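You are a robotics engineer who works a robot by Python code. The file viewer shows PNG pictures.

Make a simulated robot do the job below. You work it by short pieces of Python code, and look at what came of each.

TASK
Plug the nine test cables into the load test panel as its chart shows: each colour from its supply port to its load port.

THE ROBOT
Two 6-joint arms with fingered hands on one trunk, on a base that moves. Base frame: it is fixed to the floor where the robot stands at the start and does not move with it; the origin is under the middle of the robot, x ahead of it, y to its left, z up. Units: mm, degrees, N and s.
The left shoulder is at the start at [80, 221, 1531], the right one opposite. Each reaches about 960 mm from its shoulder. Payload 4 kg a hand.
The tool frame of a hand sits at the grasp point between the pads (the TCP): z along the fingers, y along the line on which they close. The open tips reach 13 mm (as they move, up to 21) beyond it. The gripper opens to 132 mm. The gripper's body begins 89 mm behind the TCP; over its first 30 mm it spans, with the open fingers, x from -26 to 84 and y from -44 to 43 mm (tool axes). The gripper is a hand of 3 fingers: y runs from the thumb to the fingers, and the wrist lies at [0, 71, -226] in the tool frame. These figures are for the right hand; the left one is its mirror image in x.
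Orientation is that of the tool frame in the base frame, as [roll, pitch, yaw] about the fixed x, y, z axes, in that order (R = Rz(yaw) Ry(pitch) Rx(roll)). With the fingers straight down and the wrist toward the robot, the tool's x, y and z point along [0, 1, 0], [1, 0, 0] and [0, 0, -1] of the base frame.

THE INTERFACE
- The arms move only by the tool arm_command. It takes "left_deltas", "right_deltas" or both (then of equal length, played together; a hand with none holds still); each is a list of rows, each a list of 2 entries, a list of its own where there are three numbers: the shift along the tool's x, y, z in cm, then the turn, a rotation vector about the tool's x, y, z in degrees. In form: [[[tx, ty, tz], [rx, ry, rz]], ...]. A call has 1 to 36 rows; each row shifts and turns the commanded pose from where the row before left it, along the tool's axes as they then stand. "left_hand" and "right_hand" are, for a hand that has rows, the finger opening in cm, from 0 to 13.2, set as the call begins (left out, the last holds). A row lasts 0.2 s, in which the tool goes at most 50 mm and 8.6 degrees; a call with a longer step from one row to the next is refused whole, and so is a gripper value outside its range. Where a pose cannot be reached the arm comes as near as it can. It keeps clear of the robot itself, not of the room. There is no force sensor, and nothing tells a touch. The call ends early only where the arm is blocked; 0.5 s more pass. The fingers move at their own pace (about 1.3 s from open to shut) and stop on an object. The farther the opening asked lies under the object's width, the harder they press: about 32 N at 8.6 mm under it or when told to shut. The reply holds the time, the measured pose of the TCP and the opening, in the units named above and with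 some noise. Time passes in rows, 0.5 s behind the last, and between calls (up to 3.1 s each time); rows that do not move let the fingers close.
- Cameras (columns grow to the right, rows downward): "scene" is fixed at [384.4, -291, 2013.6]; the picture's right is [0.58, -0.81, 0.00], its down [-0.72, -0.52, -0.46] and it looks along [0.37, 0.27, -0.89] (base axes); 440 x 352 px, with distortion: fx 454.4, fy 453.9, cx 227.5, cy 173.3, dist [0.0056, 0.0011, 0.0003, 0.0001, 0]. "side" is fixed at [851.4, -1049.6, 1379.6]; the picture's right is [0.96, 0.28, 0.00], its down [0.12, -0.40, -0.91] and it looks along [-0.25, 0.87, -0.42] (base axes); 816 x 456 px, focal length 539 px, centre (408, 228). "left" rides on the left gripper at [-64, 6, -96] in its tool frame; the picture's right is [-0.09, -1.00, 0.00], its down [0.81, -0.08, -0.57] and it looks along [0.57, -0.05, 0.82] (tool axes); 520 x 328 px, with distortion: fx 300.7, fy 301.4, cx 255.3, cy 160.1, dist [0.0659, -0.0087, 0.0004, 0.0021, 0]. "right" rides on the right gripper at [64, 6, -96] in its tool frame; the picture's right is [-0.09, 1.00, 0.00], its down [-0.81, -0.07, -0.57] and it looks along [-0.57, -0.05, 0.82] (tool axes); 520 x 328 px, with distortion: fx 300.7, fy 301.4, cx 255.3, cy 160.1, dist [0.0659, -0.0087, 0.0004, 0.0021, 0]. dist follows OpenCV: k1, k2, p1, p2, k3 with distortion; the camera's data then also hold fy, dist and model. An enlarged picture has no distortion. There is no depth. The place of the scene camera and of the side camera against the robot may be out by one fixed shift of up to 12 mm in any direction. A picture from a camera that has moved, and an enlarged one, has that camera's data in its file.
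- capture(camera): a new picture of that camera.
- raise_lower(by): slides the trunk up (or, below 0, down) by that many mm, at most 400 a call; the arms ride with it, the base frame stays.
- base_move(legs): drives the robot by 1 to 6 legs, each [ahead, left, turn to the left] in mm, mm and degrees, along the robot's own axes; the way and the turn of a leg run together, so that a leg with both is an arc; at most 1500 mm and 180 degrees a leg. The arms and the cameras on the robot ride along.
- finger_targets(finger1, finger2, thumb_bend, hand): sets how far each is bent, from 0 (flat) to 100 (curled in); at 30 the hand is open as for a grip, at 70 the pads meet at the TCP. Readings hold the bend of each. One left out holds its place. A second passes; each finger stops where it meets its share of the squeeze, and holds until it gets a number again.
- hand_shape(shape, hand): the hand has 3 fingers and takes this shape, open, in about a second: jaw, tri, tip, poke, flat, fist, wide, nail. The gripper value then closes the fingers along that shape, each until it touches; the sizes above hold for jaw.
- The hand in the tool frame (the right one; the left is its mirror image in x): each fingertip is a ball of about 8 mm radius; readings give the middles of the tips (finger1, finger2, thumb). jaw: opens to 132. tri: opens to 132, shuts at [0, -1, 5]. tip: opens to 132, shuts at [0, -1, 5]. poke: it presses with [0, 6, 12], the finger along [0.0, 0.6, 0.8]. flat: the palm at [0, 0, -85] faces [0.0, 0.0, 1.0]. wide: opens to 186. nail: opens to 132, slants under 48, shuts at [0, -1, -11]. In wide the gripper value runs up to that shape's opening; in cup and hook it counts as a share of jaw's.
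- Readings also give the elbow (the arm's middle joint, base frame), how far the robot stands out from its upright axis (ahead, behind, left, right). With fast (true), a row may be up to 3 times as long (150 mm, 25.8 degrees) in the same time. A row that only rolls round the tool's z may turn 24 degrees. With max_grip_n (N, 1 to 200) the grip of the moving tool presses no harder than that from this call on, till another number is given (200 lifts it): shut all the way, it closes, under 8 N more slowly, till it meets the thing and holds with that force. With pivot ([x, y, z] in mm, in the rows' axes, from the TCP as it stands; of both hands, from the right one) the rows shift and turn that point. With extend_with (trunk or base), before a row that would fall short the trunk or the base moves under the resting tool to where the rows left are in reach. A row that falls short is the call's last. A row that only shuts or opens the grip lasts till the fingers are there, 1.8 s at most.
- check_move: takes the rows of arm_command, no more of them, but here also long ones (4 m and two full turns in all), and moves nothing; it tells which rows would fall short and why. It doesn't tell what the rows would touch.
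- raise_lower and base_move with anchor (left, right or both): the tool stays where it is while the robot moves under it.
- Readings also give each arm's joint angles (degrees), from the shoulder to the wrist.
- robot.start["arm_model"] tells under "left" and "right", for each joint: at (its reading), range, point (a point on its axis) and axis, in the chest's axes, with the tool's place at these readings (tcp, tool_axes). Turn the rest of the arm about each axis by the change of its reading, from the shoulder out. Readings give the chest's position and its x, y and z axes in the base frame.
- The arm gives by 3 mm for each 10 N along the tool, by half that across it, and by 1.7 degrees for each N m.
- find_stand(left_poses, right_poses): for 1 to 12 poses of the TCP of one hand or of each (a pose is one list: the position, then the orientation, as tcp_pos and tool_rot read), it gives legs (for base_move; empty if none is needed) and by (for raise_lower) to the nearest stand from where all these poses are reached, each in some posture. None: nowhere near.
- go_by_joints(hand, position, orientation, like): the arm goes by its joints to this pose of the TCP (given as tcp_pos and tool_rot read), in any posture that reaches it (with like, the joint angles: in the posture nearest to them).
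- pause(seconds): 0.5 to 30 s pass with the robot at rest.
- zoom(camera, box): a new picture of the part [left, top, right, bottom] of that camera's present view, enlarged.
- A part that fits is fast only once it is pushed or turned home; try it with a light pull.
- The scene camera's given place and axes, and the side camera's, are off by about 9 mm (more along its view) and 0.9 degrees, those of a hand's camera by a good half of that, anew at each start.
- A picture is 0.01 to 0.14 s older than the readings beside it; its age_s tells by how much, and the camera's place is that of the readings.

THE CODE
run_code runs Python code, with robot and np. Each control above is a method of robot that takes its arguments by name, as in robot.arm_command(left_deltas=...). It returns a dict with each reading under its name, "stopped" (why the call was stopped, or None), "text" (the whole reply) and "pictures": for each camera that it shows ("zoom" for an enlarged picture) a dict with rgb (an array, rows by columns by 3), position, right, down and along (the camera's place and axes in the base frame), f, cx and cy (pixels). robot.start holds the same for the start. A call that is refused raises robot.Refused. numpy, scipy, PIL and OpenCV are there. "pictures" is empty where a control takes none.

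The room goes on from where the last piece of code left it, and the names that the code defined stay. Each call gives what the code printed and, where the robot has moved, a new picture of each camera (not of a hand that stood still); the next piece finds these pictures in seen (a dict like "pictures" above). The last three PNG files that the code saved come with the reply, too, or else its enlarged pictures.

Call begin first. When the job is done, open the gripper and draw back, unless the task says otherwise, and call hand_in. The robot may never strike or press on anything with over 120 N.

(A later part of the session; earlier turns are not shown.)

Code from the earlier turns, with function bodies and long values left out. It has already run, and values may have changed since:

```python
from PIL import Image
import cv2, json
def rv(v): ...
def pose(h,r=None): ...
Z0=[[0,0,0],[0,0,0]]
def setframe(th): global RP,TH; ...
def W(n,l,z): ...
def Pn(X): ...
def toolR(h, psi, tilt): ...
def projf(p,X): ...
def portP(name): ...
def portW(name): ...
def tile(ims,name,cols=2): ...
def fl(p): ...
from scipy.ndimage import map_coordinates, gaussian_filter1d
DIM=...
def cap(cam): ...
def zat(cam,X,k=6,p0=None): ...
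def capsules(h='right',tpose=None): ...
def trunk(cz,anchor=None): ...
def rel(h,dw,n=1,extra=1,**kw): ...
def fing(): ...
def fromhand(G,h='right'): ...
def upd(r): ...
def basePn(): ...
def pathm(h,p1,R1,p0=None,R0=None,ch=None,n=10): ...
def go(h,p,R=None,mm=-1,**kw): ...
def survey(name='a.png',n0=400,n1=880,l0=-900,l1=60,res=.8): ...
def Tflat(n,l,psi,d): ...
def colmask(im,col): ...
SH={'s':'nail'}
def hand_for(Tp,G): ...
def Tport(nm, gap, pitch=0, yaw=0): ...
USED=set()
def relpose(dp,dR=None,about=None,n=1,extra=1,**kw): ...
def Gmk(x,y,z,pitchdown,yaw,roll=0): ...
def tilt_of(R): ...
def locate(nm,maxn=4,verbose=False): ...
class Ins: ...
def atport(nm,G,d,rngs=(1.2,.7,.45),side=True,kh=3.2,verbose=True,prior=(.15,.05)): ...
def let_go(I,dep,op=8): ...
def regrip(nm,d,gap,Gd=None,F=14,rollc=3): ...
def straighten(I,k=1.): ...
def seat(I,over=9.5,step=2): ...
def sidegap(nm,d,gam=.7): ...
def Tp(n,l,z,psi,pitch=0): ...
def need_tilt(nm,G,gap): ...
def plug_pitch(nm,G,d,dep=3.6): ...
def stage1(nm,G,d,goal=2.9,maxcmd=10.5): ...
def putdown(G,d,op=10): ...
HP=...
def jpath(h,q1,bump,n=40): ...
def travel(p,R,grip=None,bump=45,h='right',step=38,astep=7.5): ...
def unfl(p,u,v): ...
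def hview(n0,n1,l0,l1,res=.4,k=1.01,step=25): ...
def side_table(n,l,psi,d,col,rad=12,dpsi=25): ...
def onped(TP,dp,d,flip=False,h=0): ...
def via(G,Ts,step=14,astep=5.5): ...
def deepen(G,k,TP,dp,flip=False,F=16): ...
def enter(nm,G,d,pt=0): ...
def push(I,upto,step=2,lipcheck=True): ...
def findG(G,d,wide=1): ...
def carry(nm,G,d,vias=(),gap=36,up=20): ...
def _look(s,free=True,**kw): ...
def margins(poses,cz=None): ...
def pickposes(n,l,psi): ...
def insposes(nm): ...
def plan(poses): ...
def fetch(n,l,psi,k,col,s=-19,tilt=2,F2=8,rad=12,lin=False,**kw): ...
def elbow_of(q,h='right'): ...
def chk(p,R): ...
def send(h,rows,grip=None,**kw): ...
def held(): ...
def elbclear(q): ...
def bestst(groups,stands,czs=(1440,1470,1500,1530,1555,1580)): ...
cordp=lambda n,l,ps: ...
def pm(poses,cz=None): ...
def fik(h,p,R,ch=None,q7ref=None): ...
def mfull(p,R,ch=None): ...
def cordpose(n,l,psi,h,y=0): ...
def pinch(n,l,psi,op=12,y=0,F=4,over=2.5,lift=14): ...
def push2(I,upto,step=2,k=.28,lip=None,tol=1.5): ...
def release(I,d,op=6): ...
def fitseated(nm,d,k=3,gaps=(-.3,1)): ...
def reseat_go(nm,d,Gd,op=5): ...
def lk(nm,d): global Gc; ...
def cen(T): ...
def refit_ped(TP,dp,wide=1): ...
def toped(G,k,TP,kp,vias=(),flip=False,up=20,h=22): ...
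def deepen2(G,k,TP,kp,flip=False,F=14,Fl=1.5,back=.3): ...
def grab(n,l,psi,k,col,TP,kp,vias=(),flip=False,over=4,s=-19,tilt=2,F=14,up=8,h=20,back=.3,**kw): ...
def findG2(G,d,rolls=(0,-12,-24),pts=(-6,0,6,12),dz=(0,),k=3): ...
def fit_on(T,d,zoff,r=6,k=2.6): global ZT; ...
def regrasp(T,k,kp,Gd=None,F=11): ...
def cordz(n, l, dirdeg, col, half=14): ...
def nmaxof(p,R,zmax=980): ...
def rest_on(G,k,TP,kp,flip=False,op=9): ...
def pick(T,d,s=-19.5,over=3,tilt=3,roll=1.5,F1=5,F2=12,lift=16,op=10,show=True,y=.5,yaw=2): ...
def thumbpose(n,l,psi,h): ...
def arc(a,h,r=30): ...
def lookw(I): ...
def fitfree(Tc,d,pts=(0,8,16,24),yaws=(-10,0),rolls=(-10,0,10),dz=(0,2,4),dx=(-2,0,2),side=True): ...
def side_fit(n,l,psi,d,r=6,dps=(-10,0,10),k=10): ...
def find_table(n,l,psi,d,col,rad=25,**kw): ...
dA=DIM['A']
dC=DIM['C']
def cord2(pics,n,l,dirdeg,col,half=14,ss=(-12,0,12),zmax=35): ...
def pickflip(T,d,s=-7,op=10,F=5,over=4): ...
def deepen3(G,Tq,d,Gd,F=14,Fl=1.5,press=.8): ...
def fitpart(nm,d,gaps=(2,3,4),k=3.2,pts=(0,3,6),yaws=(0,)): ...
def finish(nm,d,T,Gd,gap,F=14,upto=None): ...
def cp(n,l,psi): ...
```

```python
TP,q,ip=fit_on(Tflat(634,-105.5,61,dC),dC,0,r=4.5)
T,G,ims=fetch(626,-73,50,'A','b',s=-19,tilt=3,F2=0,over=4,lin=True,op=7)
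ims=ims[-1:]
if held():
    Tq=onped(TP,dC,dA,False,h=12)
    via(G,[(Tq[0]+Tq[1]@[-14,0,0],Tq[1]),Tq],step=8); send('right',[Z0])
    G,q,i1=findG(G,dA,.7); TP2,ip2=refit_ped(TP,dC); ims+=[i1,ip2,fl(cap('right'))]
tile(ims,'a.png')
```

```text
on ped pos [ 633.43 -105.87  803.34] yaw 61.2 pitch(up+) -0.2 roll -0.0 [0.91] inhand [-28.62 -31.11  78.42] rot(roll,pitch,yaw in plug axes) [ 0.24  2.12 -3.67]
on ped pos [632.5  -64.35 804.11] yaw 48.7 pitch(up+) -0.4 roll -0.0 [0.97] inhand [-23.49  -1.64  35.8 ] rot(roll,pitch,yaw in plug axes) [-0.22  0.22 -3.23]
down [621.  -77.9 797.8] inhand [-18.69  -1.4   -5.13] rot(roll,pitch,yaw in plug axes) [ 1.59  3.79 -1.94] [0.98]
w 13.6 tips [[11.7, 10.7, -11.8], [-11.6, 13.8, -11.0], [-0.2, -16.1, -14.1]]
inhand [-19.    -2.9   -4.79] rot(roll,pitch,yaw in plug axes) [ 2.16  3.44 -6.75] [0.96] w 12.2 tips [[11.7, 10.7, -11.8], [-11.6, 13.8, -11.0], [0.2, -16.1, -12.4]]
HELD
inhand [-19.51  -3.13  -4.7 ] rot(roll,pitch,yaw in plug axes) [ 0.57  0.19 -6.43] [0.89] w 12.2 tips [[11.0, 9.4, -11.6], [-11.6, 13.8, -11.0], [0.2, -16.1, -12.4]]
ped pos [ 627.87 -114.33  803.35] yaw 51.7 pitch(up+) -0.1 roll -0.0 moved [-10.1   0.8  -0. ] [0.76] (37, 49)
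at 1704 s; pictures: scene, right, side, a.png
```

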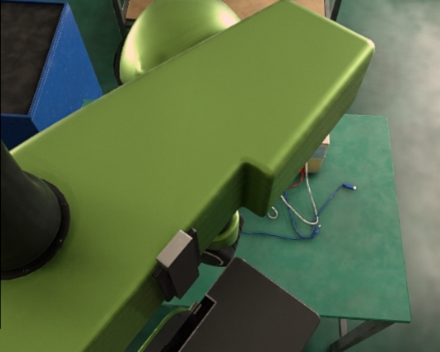

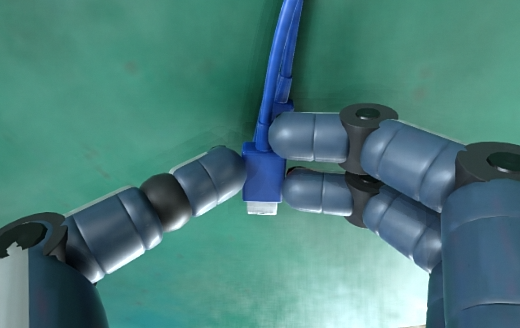

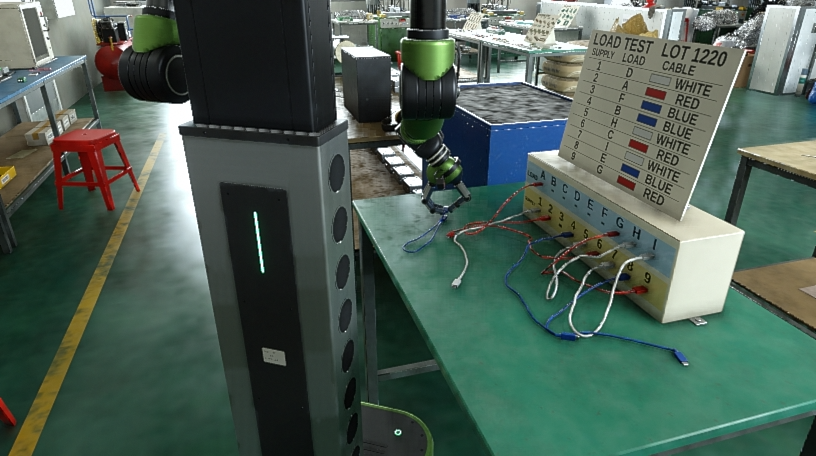

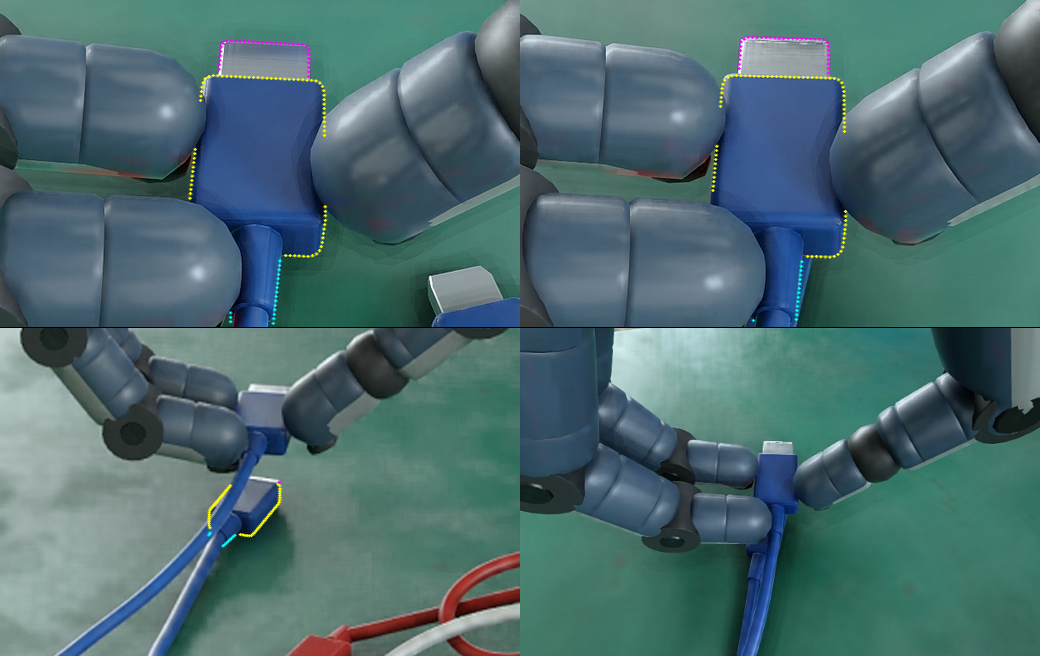

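```python
Tq=onped(TP2,dC,dA,False,h=12)
via(G,[(Tq[0]+Tq[1]@[-5,0,0],Tq[1]),Tq],step=6); send('right',[Z0])
TP2,ip2=refit_ped(TP2,dC)
T,q,ims=rest_on(G,'A',TP2,'C',False,op=4); print(fing())
tile([ip2]+ims,'a.png')
```

```text
ped pos [ 626.95 -115.69  803.35] yaw 52.6 pitch(up+) -0.0 roll 0.0 moved [-1.6 -0.1 -0. ] [0.86] (41, 49)
on ped pos [ 629.14 -117.62  810.5 ] yaw 43.4 pitch(up+) -0.4 roll 0.1 [0.9] inhand [-19.17  -6.44  -4.66] rot(roll,pitch,yaw in plug axes) [  0.78   0.34 -15.66]
w 20.8 tips [[11.3, 16.8, -10.9], [-12.0, 17.3, -9.4], [-0.7, -20.5, -12.1]]
at 1711 s; pictures: scene, right, side, a.png
```

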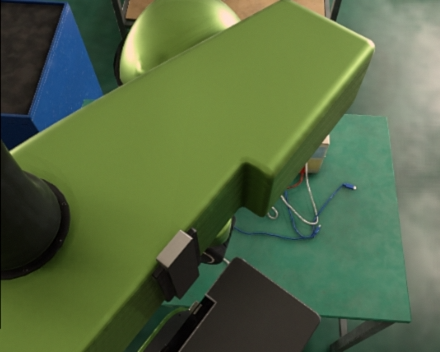

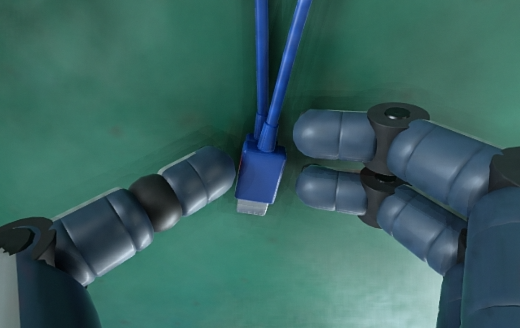

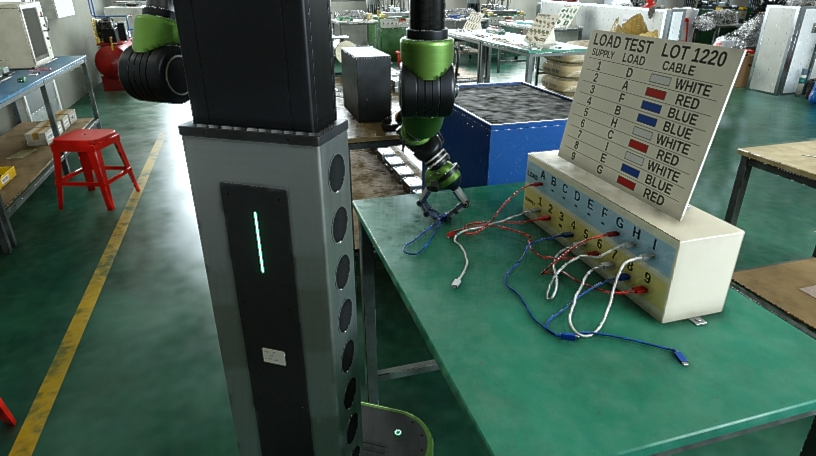

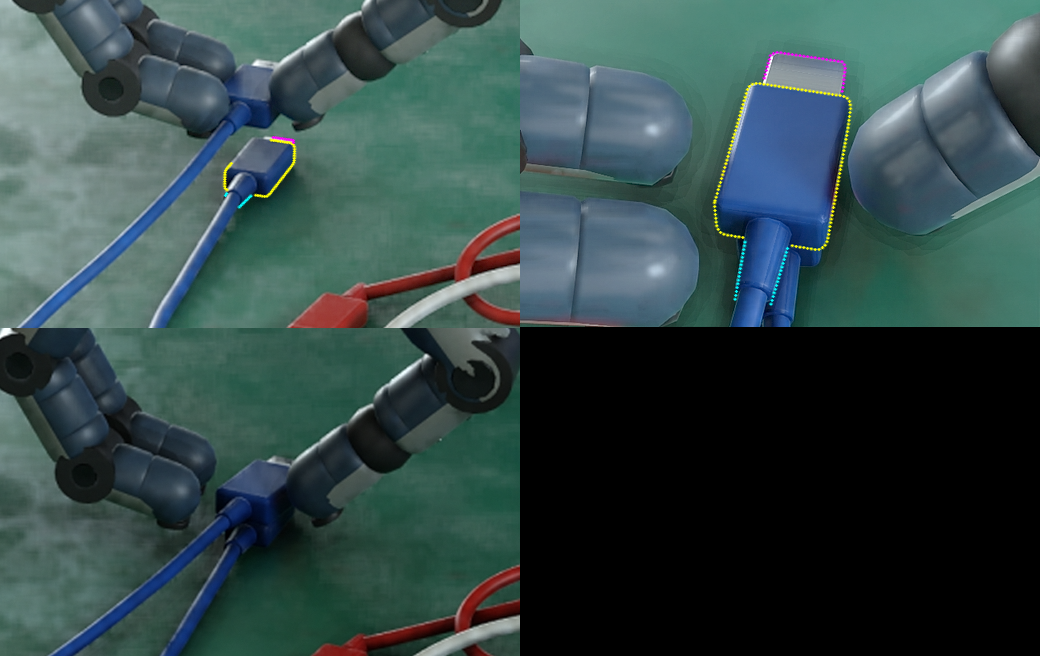

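```python
send('right',[Z0]*2,grip=dA['W']+9,max_grip_n=200)
T,q,i0=fit_on(T,dA,dC['H'],r=3)
G2,q,ims=regrasp(T,'A','C',Gmk(-20.2,-1.8,-9.4,4.5,-5,-6),F=13)
tile([i0,ims[0],ims[1],ims[-1]],'a.png')
```

```text
on ped pos [ 629.11 -117.65  810.53] yaw 43.4 pitch(up+) -0.4 roll 0.0 [0.9] inhand [-19.13  -6.42  -4.69] rot(roll,pitch,yaw in plug axes) [  0.69   0.39 -15.68]
on ped pos [ 627.88 -118.69  810.35] yaw 43.4 pitch(up+) -0.5 roll 0.2 [0.79] inhand [-18.92  -1.21  -8.8 ] rot(roll,pitch,yaw in plug axes) [-5.69  5.53 -5.12]
on ped pos [ 627.86 -118.64  810.35] yaw 43.4 pitch(up+) -0.4 roll 0.3 [0.82] inhand [-19.06  -1.36  -8.6 ] rot(roll,pitch,yaw in plug axes) [-5.63  5.49 -5.07]
inhand [-20.71  -2.42  -9.07] rot(roll,pitch,yaw in plug axes) [-5.84  5.49 -8.55] [0.93] w 10.3 tips [[11.9, 12.0, -11.3], [-11.7, 13.5, -9.6], [-0.9, -14.2, -12.6]]
inhand [-21.01  -2.46  -8.22] rot(roll,pitch,yaw in plug axes) [-6.11  6.49 -8.39] [0.97] w 10.2 tips [[11.9, 12.0, -11.3], [-11.7, 13.5, -9.6], [-0.9, -14.2, -12.6]]
inhand [-20.87  -1.98  -8.57] rot(roll,pitch,yaw in plug axes) [-5.56  8.65 -7.66] [0.99] w 10.3 tips [[11.8, 12.0, -12.1], [-12.0, 13.6, -10.9], [0.0, -13.1, -13.5]]
at 1718 s; pictures: scene, right, side, a.png
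```

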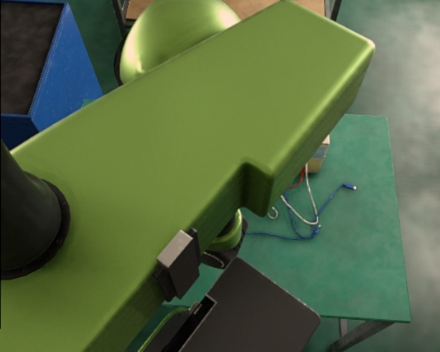

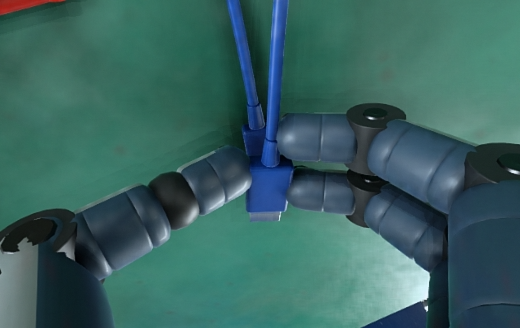

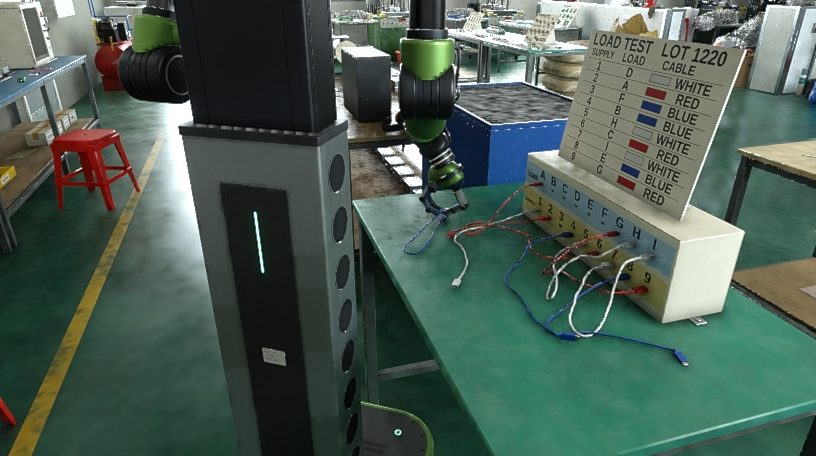

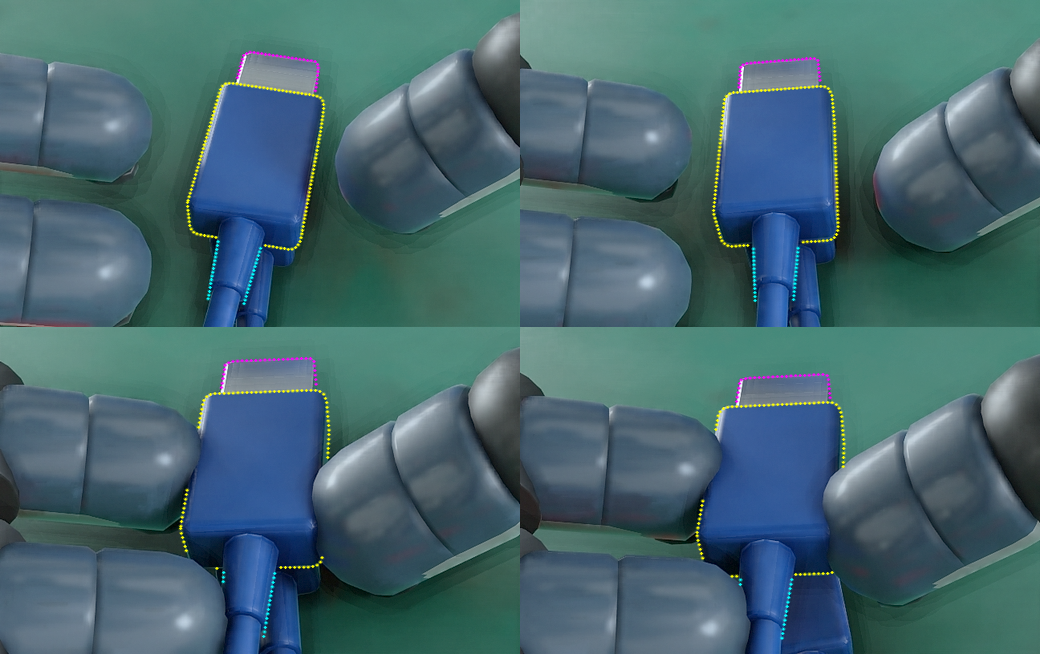

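```python
send('right',[Z0],grip=0,max_grip_n=10)
via(G2,[Tp(615,-125,860,43),Tp(590,-190,900,45)],step=12)
r=upd(robot.base_move(legs=[[0.,0.,-12.]],anchor='right')); print(r['stopped'],basePn())
vias=[Tp(590,-290,905,45),Tp(660,-335,900,25),Tp(750,-333,878,3)]
p0,R0=pose('right')
for v in vias+[Tport('3',36,0),Tport('3',-8,0)]:
    p1,R1=hand_for(v,G2); print(round(pathm('right',p1,R1,p0,R0)[0]),end=' '); p0,R0=p1,R1
G,im=carry('3',G2,dA,vias,up=0)
tile([im,zat('side',W(740,-310,850),3.5)['rgb'][64:392,148:668]],'a.png')
```

```text
None [ 250.31 -336.08   44.8 ]
25 20 13 15 23 inhand [-21.68  -1.8   -8.03] rot(roll,pitch,yaw in plug axes) [-0.95  8.28 -7.53] [1.0] w 9.7 tips [[11.8, 12.5, -11.8], [-12.0, 13.6, -10.9], [0.0, -13.1, -13.5]]
at 1733 s; pictures: scene, right, left, side, a.png
```

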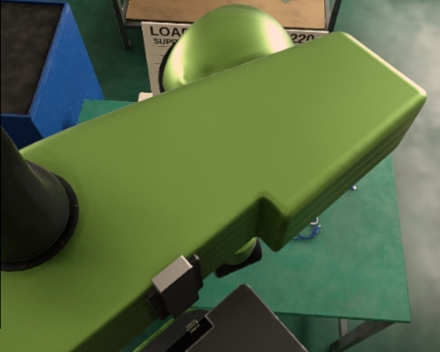

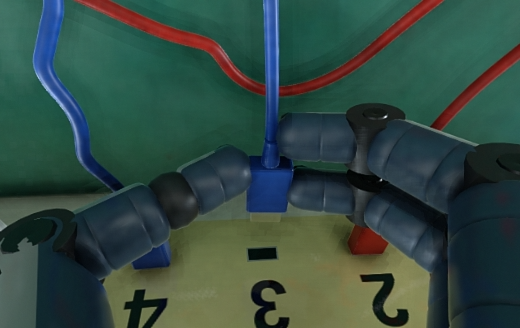

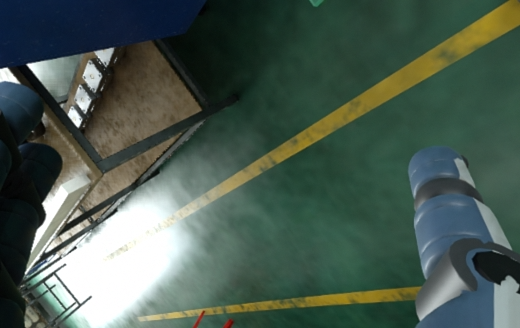

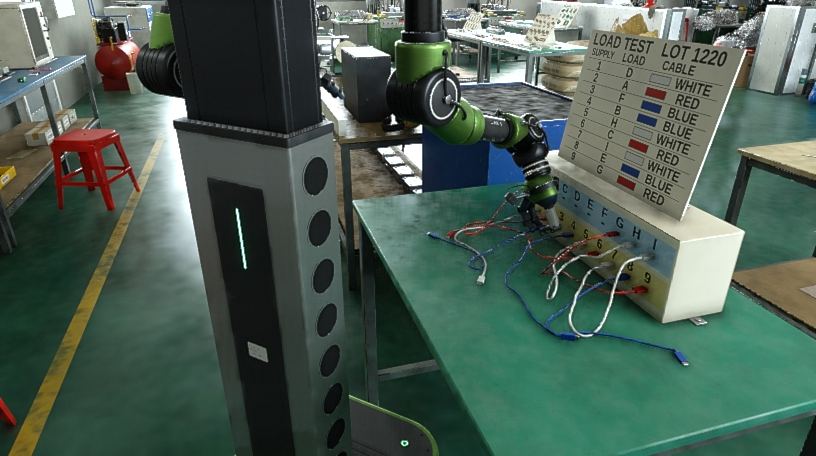

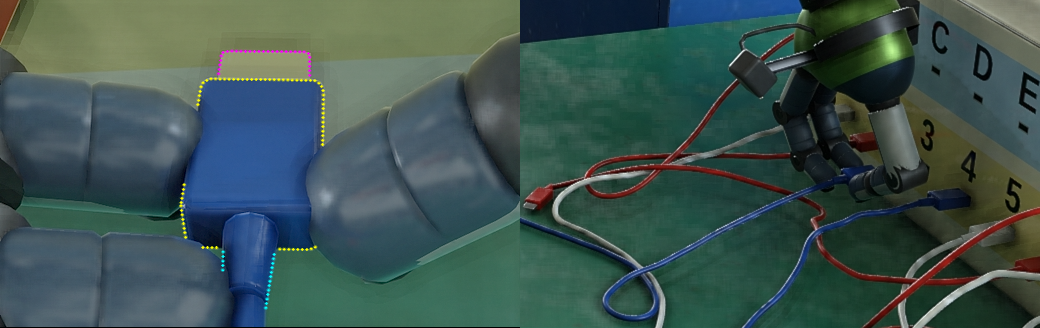

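```python
send('right',[Z0],grip=0,max_grip_n=13)
I=enter('3',G,dA)
tile([I.ims[-1],zat('side',portW('2')+W(-25,-5,5),12)['rgb'][64:392,148:668]],'a.png')
for a,b,r_ in capsules():
    A_,B_=Pn(a)-portP('2'),Pn(b)-portP('2')
    if min(A_[2],B_[2])<40: print(A_.round(1),B_.round(1),r_)
```

```text
t1737.3 tip-port [-25.05   0.13  -1.61] ypr [ 1.4 -0.5  3.9] | G [-21.57  -1.42  -8.  ] [-1.5  9.  -6.9] 3 [1.0] w 9.6
t1738.9 tip-port [-12.9   -0.78   1.07] ypr [-0.5 -0.  -0.2] | G [-21.32  -1.43  -8.24] [-1.6  9.3 -6.9] 3 [0.96] w 9.6
c-13.2 tip [-12.8  -0.8   1. ] ypr [-0. -0. -0.] sh 7.58 G [-21.3  -1.4  -8.2] [-2.  9. -7.] 0.96 3
c-8.2 tip [-8.1  0.1 -0.8] ypr [-1. -0. -0.] sh 10.38 G [-21.3  -1.4  -8.2] [-2.  9. -7.] 0.96 3
c-5.3 tip [-4.6  0.4 -1. ] ypr [-1. -0. -1.] sh 7.62 G [-21.2  -1.4  -8.3] [-2.  9. -7.] 0.99 3
c-2.9 tip [-2.1  0.3  0.3] ypr [-1. -0. -1.] sh 7.58 G [-21.1  -1.5  -8.5] [-2.  9. -7.] 0.99 3'
tilt 9.1 need 3.5
[-45.1 -41.3  -1.1] [-48.4 -20.2   5.1] 8.0
[-48.4 -20.2   5.1] [-55.1  -3.7  34.9] 9.5
[-55.1  -3.7  34.9] [-59.4 -39.5  85.6] 12
[-43.9 -41.1  -8.6] [-44.3 -38.1  -8. ] 4.0
[-21.6 -35.5   1.5] [-24.9 -14.3   7.7] 8.0
[-24.9 -14.3   7.7] [-31.6   2.1  37.5] 9.5
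[-31.6   2.1  37.5] [-35.8 -36.9  89.4] 12
[-20.4 -35.3  -5.9] [-20.8 -32.3  -5.4] 4.0
[-30.8 -63.4   1.7] [-31.1 -79.7  14.8] 8.0
[-31.1 -79.7  14.8] [ -31.9 -106.3   37.7] 9.5
[ -31.9 -106.3   37.7] [-44.2 -68.   87.1] 12
[-29.6 -63.2  -5.7] [-29.3 -66.2  -5.2] 4.0
at 1744 s; pictures: scene, right, side, a.png
```

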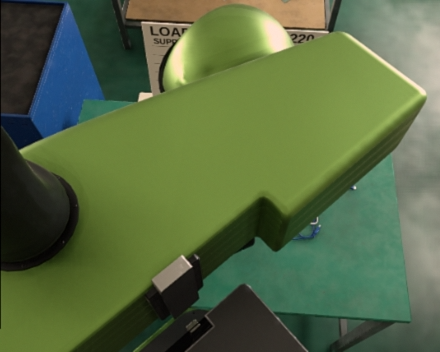

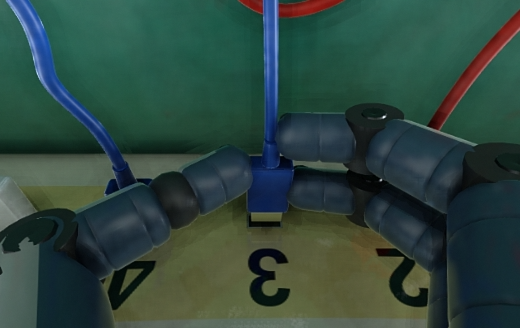

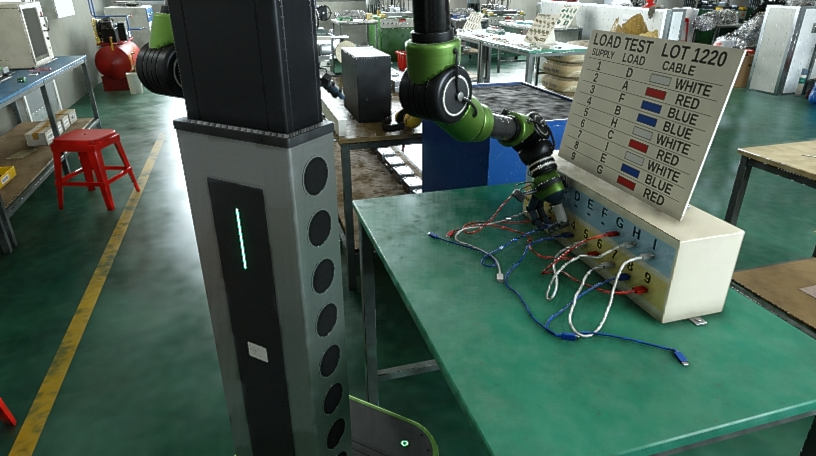

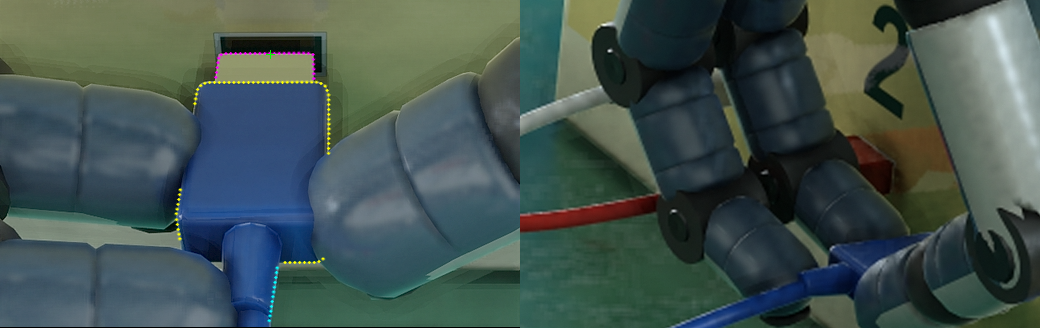

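```python
Tm=fromhand(I.G); relpose(np.zeros(3),RP@rv([2.2,0,0.6])@RP.T,Tm[0]+Tm[1]@[8.8,0,0]); I.look()
I.to(-2); I.look(); I.g0=I.G
ok=push2(I,9.5); print(ok,I.dep)
if ok: ok=push2(I,17.5); print(ok,I.dep)
tile([I.ims[-4],I.ims[-1],zat('side',portW('2')+W(-25,-15,5),10)['rgb'][64:392,148:668]],'a.png')
```

```text
c-2.5 tip [-0.9  1.1 -0.5] ypr [ 0. -0.  1.] sh 7.66 G [-21.   -1.5  -8.6] [-2.  9. -7.] 0.98 3'
c-1.9 tip [-1.   0.9 -0.8] ypr [ 0. -0.  2.] sh 7.66 G [-21.   -1.4  -8.6] [-2. 10. -7.] 0.99 3'
c1.5 tip [-0.   0.2  0. ] ypr [ 1. -1.  1.] sh 7.62 G [-20.7  -1.3  -8.4] [-2. 10. -6.] 0.98 3'
c3.5 tip [ 1.9  0.4 -0.5] ypr [ 1. -1.  2.] sh 7.7 G [-20.4  -1.4  -8.7] [-1. 11. -7.] 0.98 3'
c5.5 tip [ 2.4  0.3 -0.4] ypr [ 1. -2.  2.] sh 6.98 G [-20.3  -1.1  -8.5] [-1. 11. -6.] 0.96 3'
c7.5 tip [ 3.2  0.2 -0.5] ypr [ 1. -1.  1.] sh 6.3 G [-20.2  -1.2  -8.8] [-2. 10. -6.] 0.98 3'
c9.5 tip [ 4.   0.1 -0.4] ypr [ 2. -1.  1.] sh 4.98 G [-19.8  -0.9  -8.9] [-2. 10. -6.] 0.98 3'
True 3.8200000000000003
c11.5 tip [ 4.6  0.1 -0.4] ypr [ 2. -1.  1.] sh 4.5 G [-19.5  -0.9  -8.7] [-2. 11. -6.] 0.96 3'
c13.5 tip [ 5.7  0.1 -0.9] ypr [ 2. -0.  1.] sh 4.26 G [-19.5  -0.8  -9.1] [-2.  9. -6.] 0.96 3'
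c15.5 tip [ 9.2  0.1 -1.1] ypr [2. 1. 1.] sh 1.7 G [-19.7  -0.8  -9.3] [-2.  9. -6.] 0.96 3'
c17.5 tip [ 8.9 -0.  -1. ] ypr [1. 1. 0.] sh 1.7 G [-19.6  -0.7  -9.3] [-3.  9. -6.] 0.95 
True 7.1000000000000005
at 1755 s; pictures: scene, right, side, a.png
```

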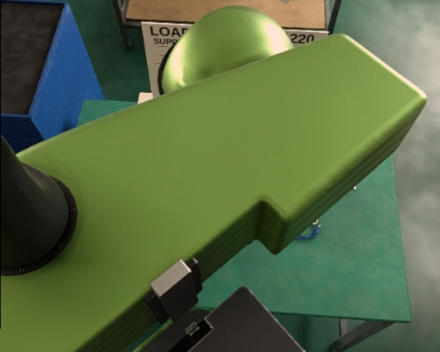

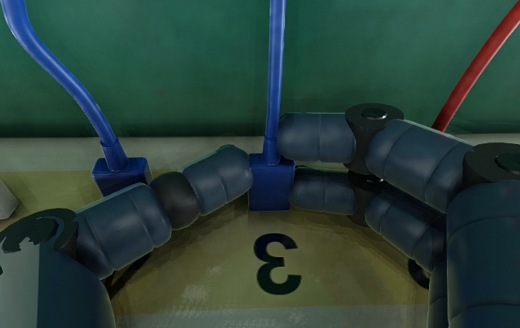

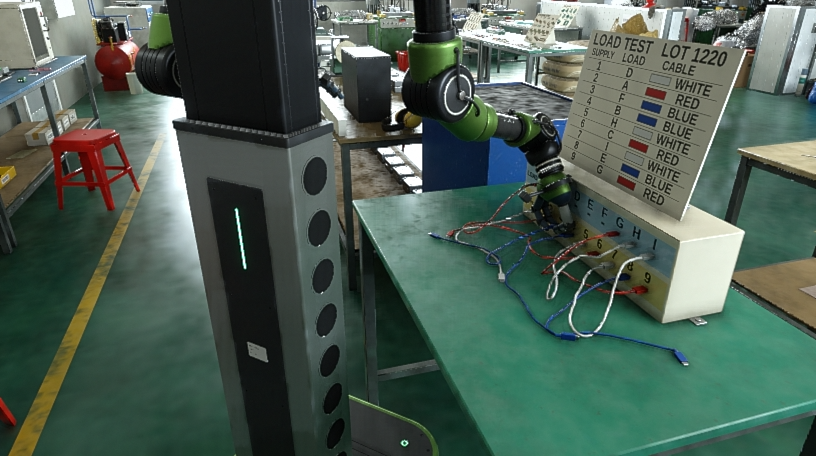

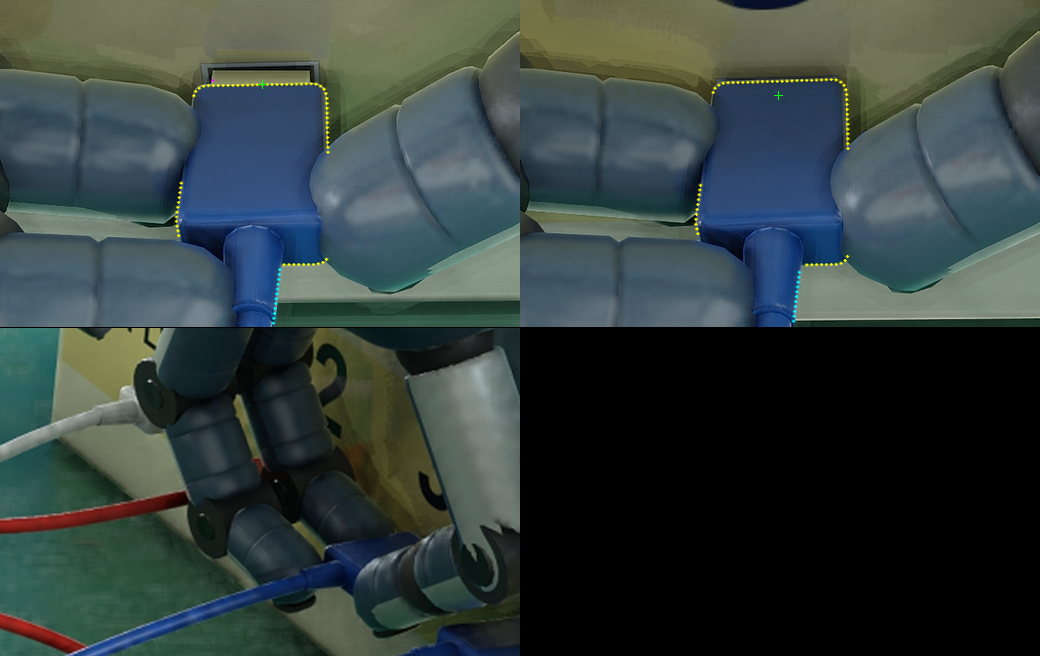

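```python
i0=fl(zat('right',portW('3')+W(-3,0,3),6))
I.mv(np.array([2,0.4,0])); I.look(False)
i1=fl(zat('right',portW('3')+W(-3,0,3),6))
tile([i0,i1],'a.png')
```

```text
c19.5 tip [ 9.1 -0.  -1. ] ypr [1. 1. 0.] sh 1.58 G [-19.4  -0.7  -9.1] [-3.  9. -6.] 1.0
at 1755 s; pictures: scene, side, a.png
```

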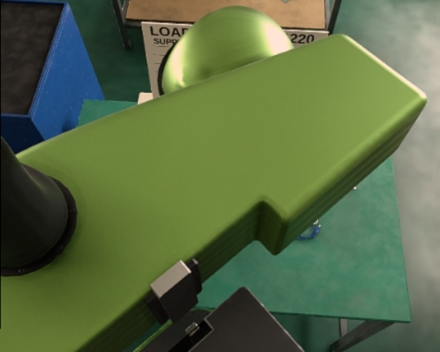

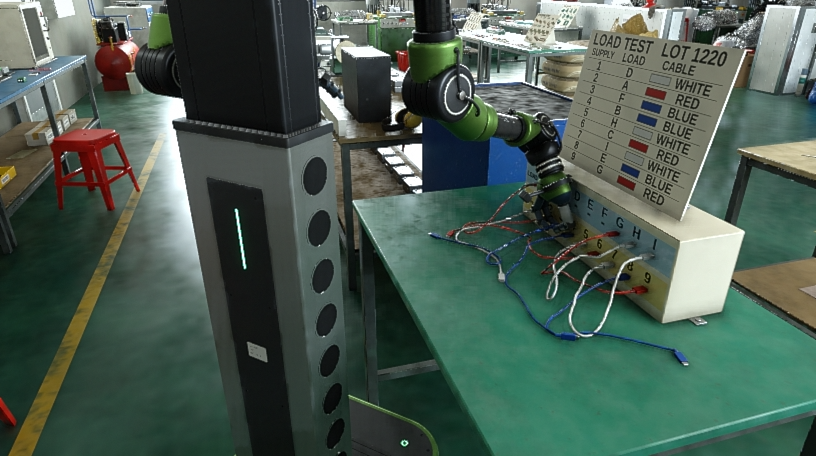

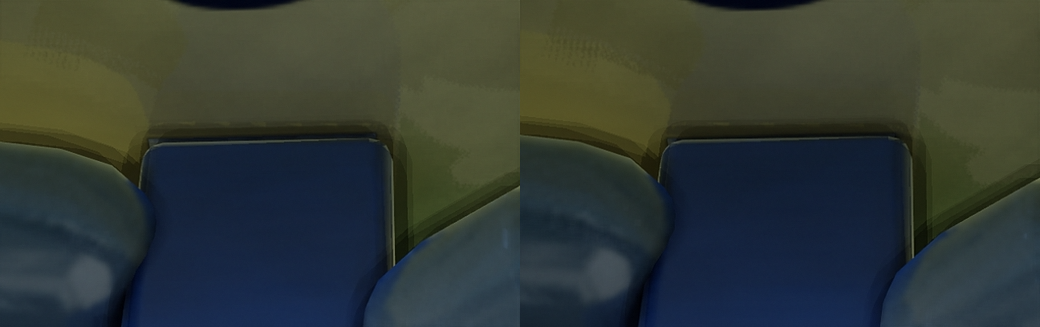

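```python
I.mv(np.array([1.5,0.2,0])); I.look(False); i1=fl(zat('right',portW('3')+W(-3,0,3),6))
def release2(I,d,op=3):
    I.mv(np.array([d['T']+1.5-I.cmd[0],-I.cmd[1]*.7,-I.cmd[2]*.7]),n=3)
    send('right',[Z0]*2,grip=0,max_grip_n=1)
    relpose(W(0,0,.5),RP@rv([5,0,0])@RP.T,portW(I.nm)+W(-12,0,0),n=2)
    send('right',[Z0]*2,grip=d['W']+op,max_grip_n=200); relpose(W(-2,0,12),n=3,extra=0); relpose(W(-14,0,10),n=2,extra=0); relpose(W(-45,0,12),n=4); USED.add(I.nm)
release2(I,dA)
relpose(W(-90,30,70),n=6)
ims=[i1]
for nm,k in (('3','A'),('2','A'),('4','A')):
    g,im=sidegap(nm,DIM[k]); ims.append(im)
tile(ims[:4],'b.png'); survey('a.png',l1=60)
```

```text
c21.0 tip [10.6 -0.6 -0.5] ypr [0. 0. 0.] sh 1.58 G [-18.7  -0.6  -9.3] [-3.  9. -7.] 1.0 
3 side gap -0.71 dz -0.14 2] yaw -0.6 pitch(up+) 1.0 roll 0.5 [1.0]
2 side gap -0.01 dz -0.19 ] yaw -0.6 pitch(up+) 2.0 roll -1.7 [1.0]
4 side gap -0.35 dz -0.28 1] yaw 0.5 pitch(up+) 2.7 roll -2.1 [1.0]
at 1767 s; pictures: scene, right, side, b.png, a.png
```

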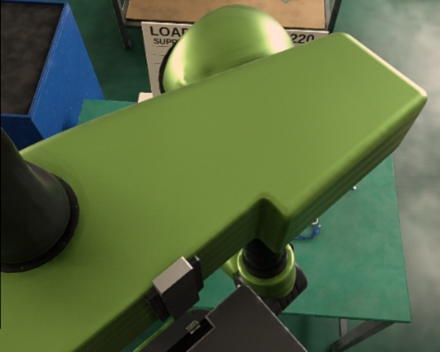

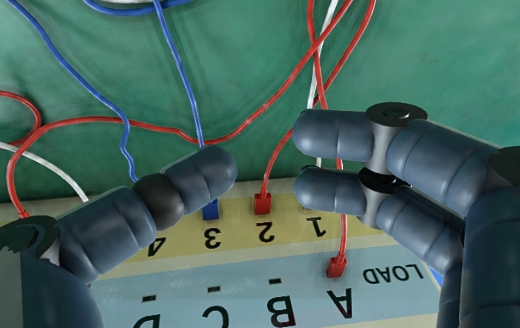

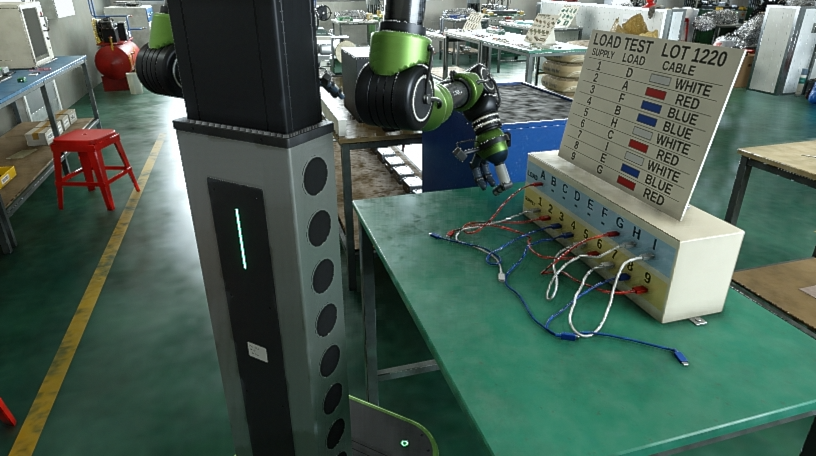

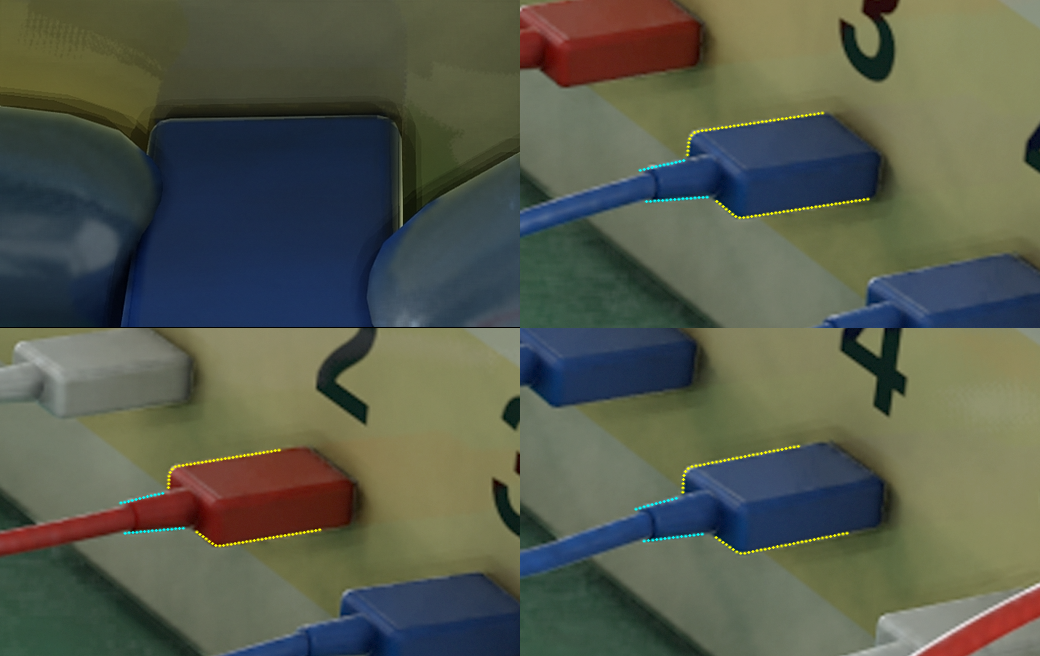

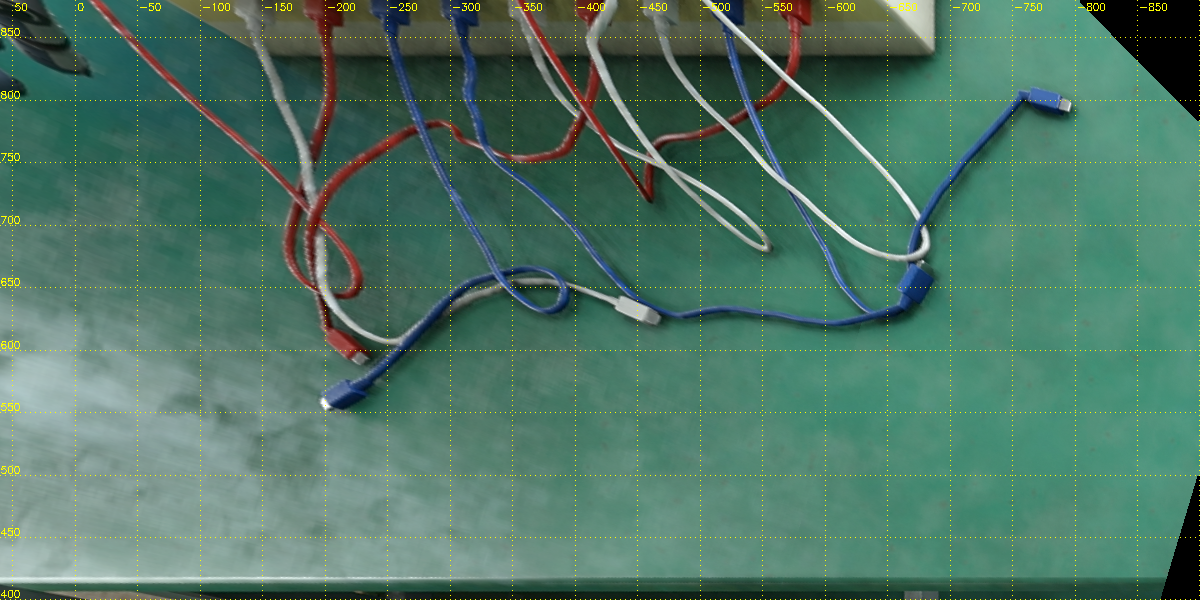

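```python
p1=zat('right',W(760,-232,885),1.25); ps=zat('side',W(760,-232,885),5)
def cordpt(pics,n,col,l0,z0,half=14,zh=30):
    ms=[cv2.GaussianBlur(colmask(p['rgb'],col).astype(np.float32),(0,0),2) for p in pics]
    ls=np.arange(l0-half,l0+half,.5); zs=np.arange(z0-zh,z0+zh,.5); X=np.array([[W(n,a,b) for b in zs] for a in ls]); sc=1
    for p,m in zip(pics,ms):
        uv=projf(p,X.reshape(-1,3)); sc=sc*map_coordinates(m,[uv[:,1],uv[:,0]],order=1).reshape(len(ls),len(zs))
    w=np.clip(sc-sc.max()*.85,0,None); return Pn((X*w[...,None]).sum((0,1))/w.sum()).round(1),round(float(sc.max()),2)
for n_,z0 in ((795,912),(780,905),(760,895),(740,880),(720,860),(700,845)):
    print(cordpt([p1,ps],n_,'r',-232,z0,zh=22))
print(HP.shape, HP.round())
tile([fl(p1),ps['rgb'][64:392,148:668]],'a.png')
```

```text
(array([ 795. , -234.1,  913.5]), 0.85)
(array([ 780. , -234.9,  908.5]), 0.83)
(array([ 760. , -242.2,  906.6]), 0.0)
(array([ 740. , -237.4,  881.2]), 0.85)
(array([ 720. , -235.7,  845.9]), 0.0)
(array([ 700. , -242.8,  836.5]), 0.91)
(12, 3) [[   0.    0.   15.]
 [  12.   45.    0.]
 [ -12.   45.    0.]
 [   0.  -40.    0.]
 [ -24.   66.  -48.]
 [ -12.  -70.  -48.]
 [  24.   66.  -48.]
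 [  12.  -70.  -48.]
 [  84.    6.  -96.]
 [ -28.    0. -120.]
 [ -45.   71. -226.]
 [  45.   71. -226.]]
at 1767 s; pictures: a.png
```

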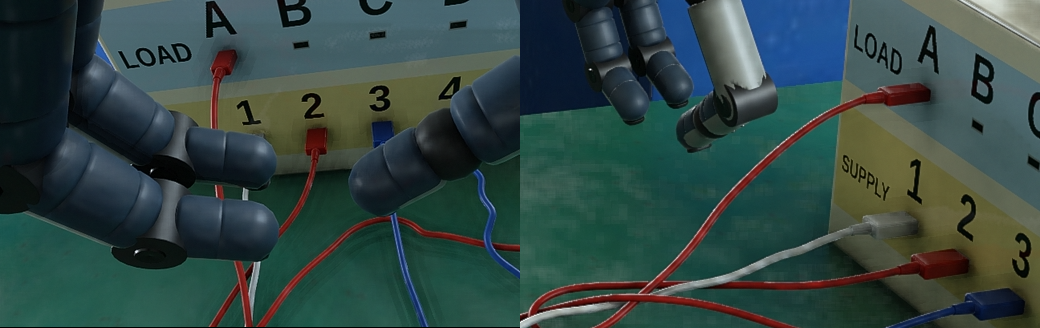

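```python
def caps_at(p,R,op):
    h=op/2+8; F=np.array([[12,h-.5,-11],[-12,h-.5,-10.5],[0,-h-.5,-12.5]]); out=[]
    for i in range(3):
        t=F[i]; a,b=(t+[0,21.5,-6],t+[0,39,-36]) if i<2 else (t+[0,-16,-13.5],t+[0,-42,-37])
        c=np.array([t[0],(15,15,-15)[i],-100.])
        for u,v,rr in [(t,a,8.),(a,b,9.5),(b,b,11.5),(b,c,12),(t+[0,0,7],t+[0,(3,3,-3)[i],6],3.5)]: out.append((Pn(p+R@u),Pn(p+R@v),rr))
    out.append((Pn(p+R@[0,0,-120]),Pn(p+R@[0,20,-150]),40.))
    return out
def plugpts(nm):
    d=DIM['A' if nm.isdigit() else 'C']; P=portP(nm); out=[]
    for x in np.arange(0,24.1,3):
        for y in (-1,0,1):
            for z in (-1,1): out.append([P[0]-x,P[1]+y*(d['W']/2-1.5),P[2]+z*(d['H']/2-1.5),1.5])
    for x in (26,30,34): out.append([P[0]-x,P[1],P[2],3])
    return np.array(out)
cA=np.array([(800,-233,914.5),(795,-234,913.5),(780,-235,908.5),(760,-236,897),(740,-237,881),(700,-243,836)]); cA=np.array([np.r_[cA[i]+(cA[i+1]-cA[i])*t,2] for i in range(5) for t in np.linspace(0,1,5)])
def clear(caps,pts):
    best=99
    for a,b,r_ in caps:
        u=b-a; t=np.clip(((pts[:,:3]-a)@u)/max(u@u,1e-6),0,1); best=min(best,(np.linalg.norm(pts[:,:3]-a-t[:,None]*u,axis=1)-pts[:,3]-r_).min())
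    return round(float(best),1)
OB={'A':plugpts('A'),'cA':cA,'1':plugpts('1'),'2':plugpts('2'),'3':plugpts('3')}
for pt,ro in ((6,-6),(10,-8),(10,-12),(15,-10)):
    Gd=Gmk(-19,-1.5,-8.5,pt,-5,ro); p,R=hand_for(Tport('2',0),Gd); print(pt,ro,pm([(p,R)]))
    for off,op in (((0,0,0),14),((0,0,0),19),((0,0,8),19),((-3,0,14),19),((-3,-12,14),19),((-3,-25,16),19),((-10,-25,40),19),((-20,-25,80),19)):
        cs=caps_at(p+W(*off),R,op); print('   ',off,op,{k:clear(cs,v) for k,v in OB.items()})
```

```text
6 -6 [22]
    (0, 0, 0) 14 {'A': 0.5, 'cA': 5.1, '1': 0.5, '2': -0.9, '3': 3.0}
    (0, 0, 0) 19 {'A': -0.8, 'cA': 3.7, '1': -0.8, '2': 1.6, '3': 1.3}
    (0, 0, 8) 19 {'A': -6.2, 'cA': -1.6, '1': 6.5, '2': 3.7, '3': 8.2}
    (-3, 0, 14) 19 {'A': -10.2, 'cA': -6.4, '1': 12.3, '2': 7.1, '3': 13.8}
    (-3, -12, 14) 19 {'A': -1.8, 'cA': 2.0, '1': 17.5, '2': 2.7, '3': 7.2}
    (-3, -25, 16) 19 {'A': 7.0, 'cA': 11.3, '1': 28.1, '2': 4.7, '3': 2.0}
    (-10, -25, 40) 19 {'A': 7.6, 'cA': 13.0, '1': 46.3, '2': 28.6, '3': 26.0}
    (-20, -25, 80) 19 {'A': 27.2, 'cA': 31.0, '1': 83.0, '2': 68.8, '3': 67.0}
10 -8 [23]
    (0, 0, 0) 14 {'A': 2.0, 'cA': 6.5, '1': 1.1, '2': -1.0, '3': 0.6}
    (0, 0, 0) 19 {'A': 0.6, 'cA': 5.1, '1': -0.1, '2': 1.5, '3': -1.1}
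    (0, 0, 8) 19 {'A': -5.1, 'cA': -0.3, '1': 7.2, '2': 2.9, '3': 5.7}
    (-3, 0, 14) 19 {'A': -9.2, 'cA': -5.2, '1': 13.0, '2': 5.8, '3': 11.2}
    (-3, -12, 14) 19 {'A': -1.0, 'cA': 3.0, '1': 18.3, '2': 1.5, '3': 5.9}
    (-3, -25, 16) 19 {'A': 8.0, 'cA': 12.5, '1': 28.8, '2': 4.9, '3': 0.4}
    (-10, -25, 40) 19 {'A': 9.8, 'cA': 14.0, '1': 47.1, '2': 27.9, '3': 24.2}
    (-20, -25, 80) 19 {'A': 28.0, 'cA': 31.6, '1': 83.8, '2': 68.5, '3': 65.2}
10 -12 [24]
    (0, 0, 0) 14 {'A': 3.1, 'cA': 7.4, '1': 3.6, '2': -1.2, '3': -2.1}
    (0, 0, 0) 19 {'A': 1.5, 'cA': 5.8, '1': 2.7, '2': 1.3, '3': -3.8}
    (0, 0, 8) 19 {'A': -4.5, 'cA': 0.1, '1': 10.0, '2': 2.5, '3': 3.2}
    (-3, 0, 14) 19 {'A': -8.9, 'cA': -5.2, '1': 15.8, '2': 5.1, '3': 8.7}
    (-3, -12, 14) 19 {'A': -1.1, 'cA': 3.2, '1': 21.0, '2': 2.7, '3': 4.3}
    (-3, -25, 16) 19 {'A': 10.0, 'cA': 14.4, '1': 31.2, '2': 6.0, '3': -0.7}
    (-10, -25, 40) 19 {'A': 14.3, 'cA': 18.4, '1': 49.8, '2': 29.0, '3': 23.0}
    (-20, -25, 80) 19 {'A': 30.3, 'cA': 33.8, '1': 85.1, '2': 69.7, '3': 64.0}
15 -10 [25]
    (0, 0, 0) 14 {'A': 3.9, 'cA': 8.5, '1': 1.7, '2': -1.1, '3': -2.2}
    (0, 0, 0) 19 {'A': 2.6, 'cA': 7.0, '1': 0.5, '2': 1.4, '3': -3.8}
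    (0, 0, 8) 19 {'A': -3.5, 'cA': 1.4, '1': 7.7, '2': 2.2, '3': 3.0}
    (-3, 0, 14) 19 {'A': -7.3, 'cA': -3.6, '1': 12.9, '2': 4.4, '3': 8.3}
    (-3, -12, 14) 19 {'A': 0.1, 'cA': 4.4, '1': 18.8, '2': 0.2, '3': 3.7}
    (-3, -25, 16) 19 {'A': 9.5, 'cA': 13.9, '1': 29.4, '2': 3.0, '3': -1.7}
    (-10, -25, 40) 19 {'A': 12.2, 'cA': 14.6, '1': 47.6, '2': 25.7, '3': 22.1}
    (-20, -25, 80) 19 {'A': 28.8, 'cA': 31.5, '1': 83.9, '2': 66.4, '3': 63.0}
at 1767 s; pictures: none, as the robot has not moved
```

```python
def pressR(tilt,yaw=0): return RP@rv([0,0,yaw])@rv([0,-tilt,0])@RP.T@toolR('right',90,0)
for tl in (35,45,55):
    R=pressR(tl); print(tl,(RP.T@R).round(2).tolist(),[pm([(portW('2')+W(dn,0,dz),R)],cz) for cz in (1450,1510,1570) for dn,dz in ((-28,0),(-70,60))])
go('right',W(620,-300,930),toolR('right',60,2),step=25)
send('right',[Z0],grip=60,max_grip_n=200)
upd(robot.hand_shape(shape='jaw',hand='right')); SH['s']='jaw'
r=upd(robot.finger_targets(finger1=66,finger2=66,thumb_bend=30,hand='right')); print(r['right_fingertips'],r['right_bend'])
```

```text
35 [[-0.0, -0.82, 0.57], [-1.0, -0.0, -0.0], [0.0, -0.57, -0.82]] [[22], [31], [22], [34], [23], [33]]
45 [[-0.0, -0.71, 0.71], [-1.0, -0.0, -0.0], [0.0, -0.71, -0.71]] [[28], [31], [27], [34], [19], [29]]
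55 [[0.0, -0.57, 0.82], [-1.0, -0.0, 0.0], [-0.0, -0.82, -0.57]] [[31], [31], [23], [32], [12], [24]]
[[11.8, 16.2, 6.5], [-11.9, 15.8, 5.9], [1.1, -75.3, 3.5]] [65.0, 65.0, 30.0]
at 1772 s; pictures: scene, right, side
```

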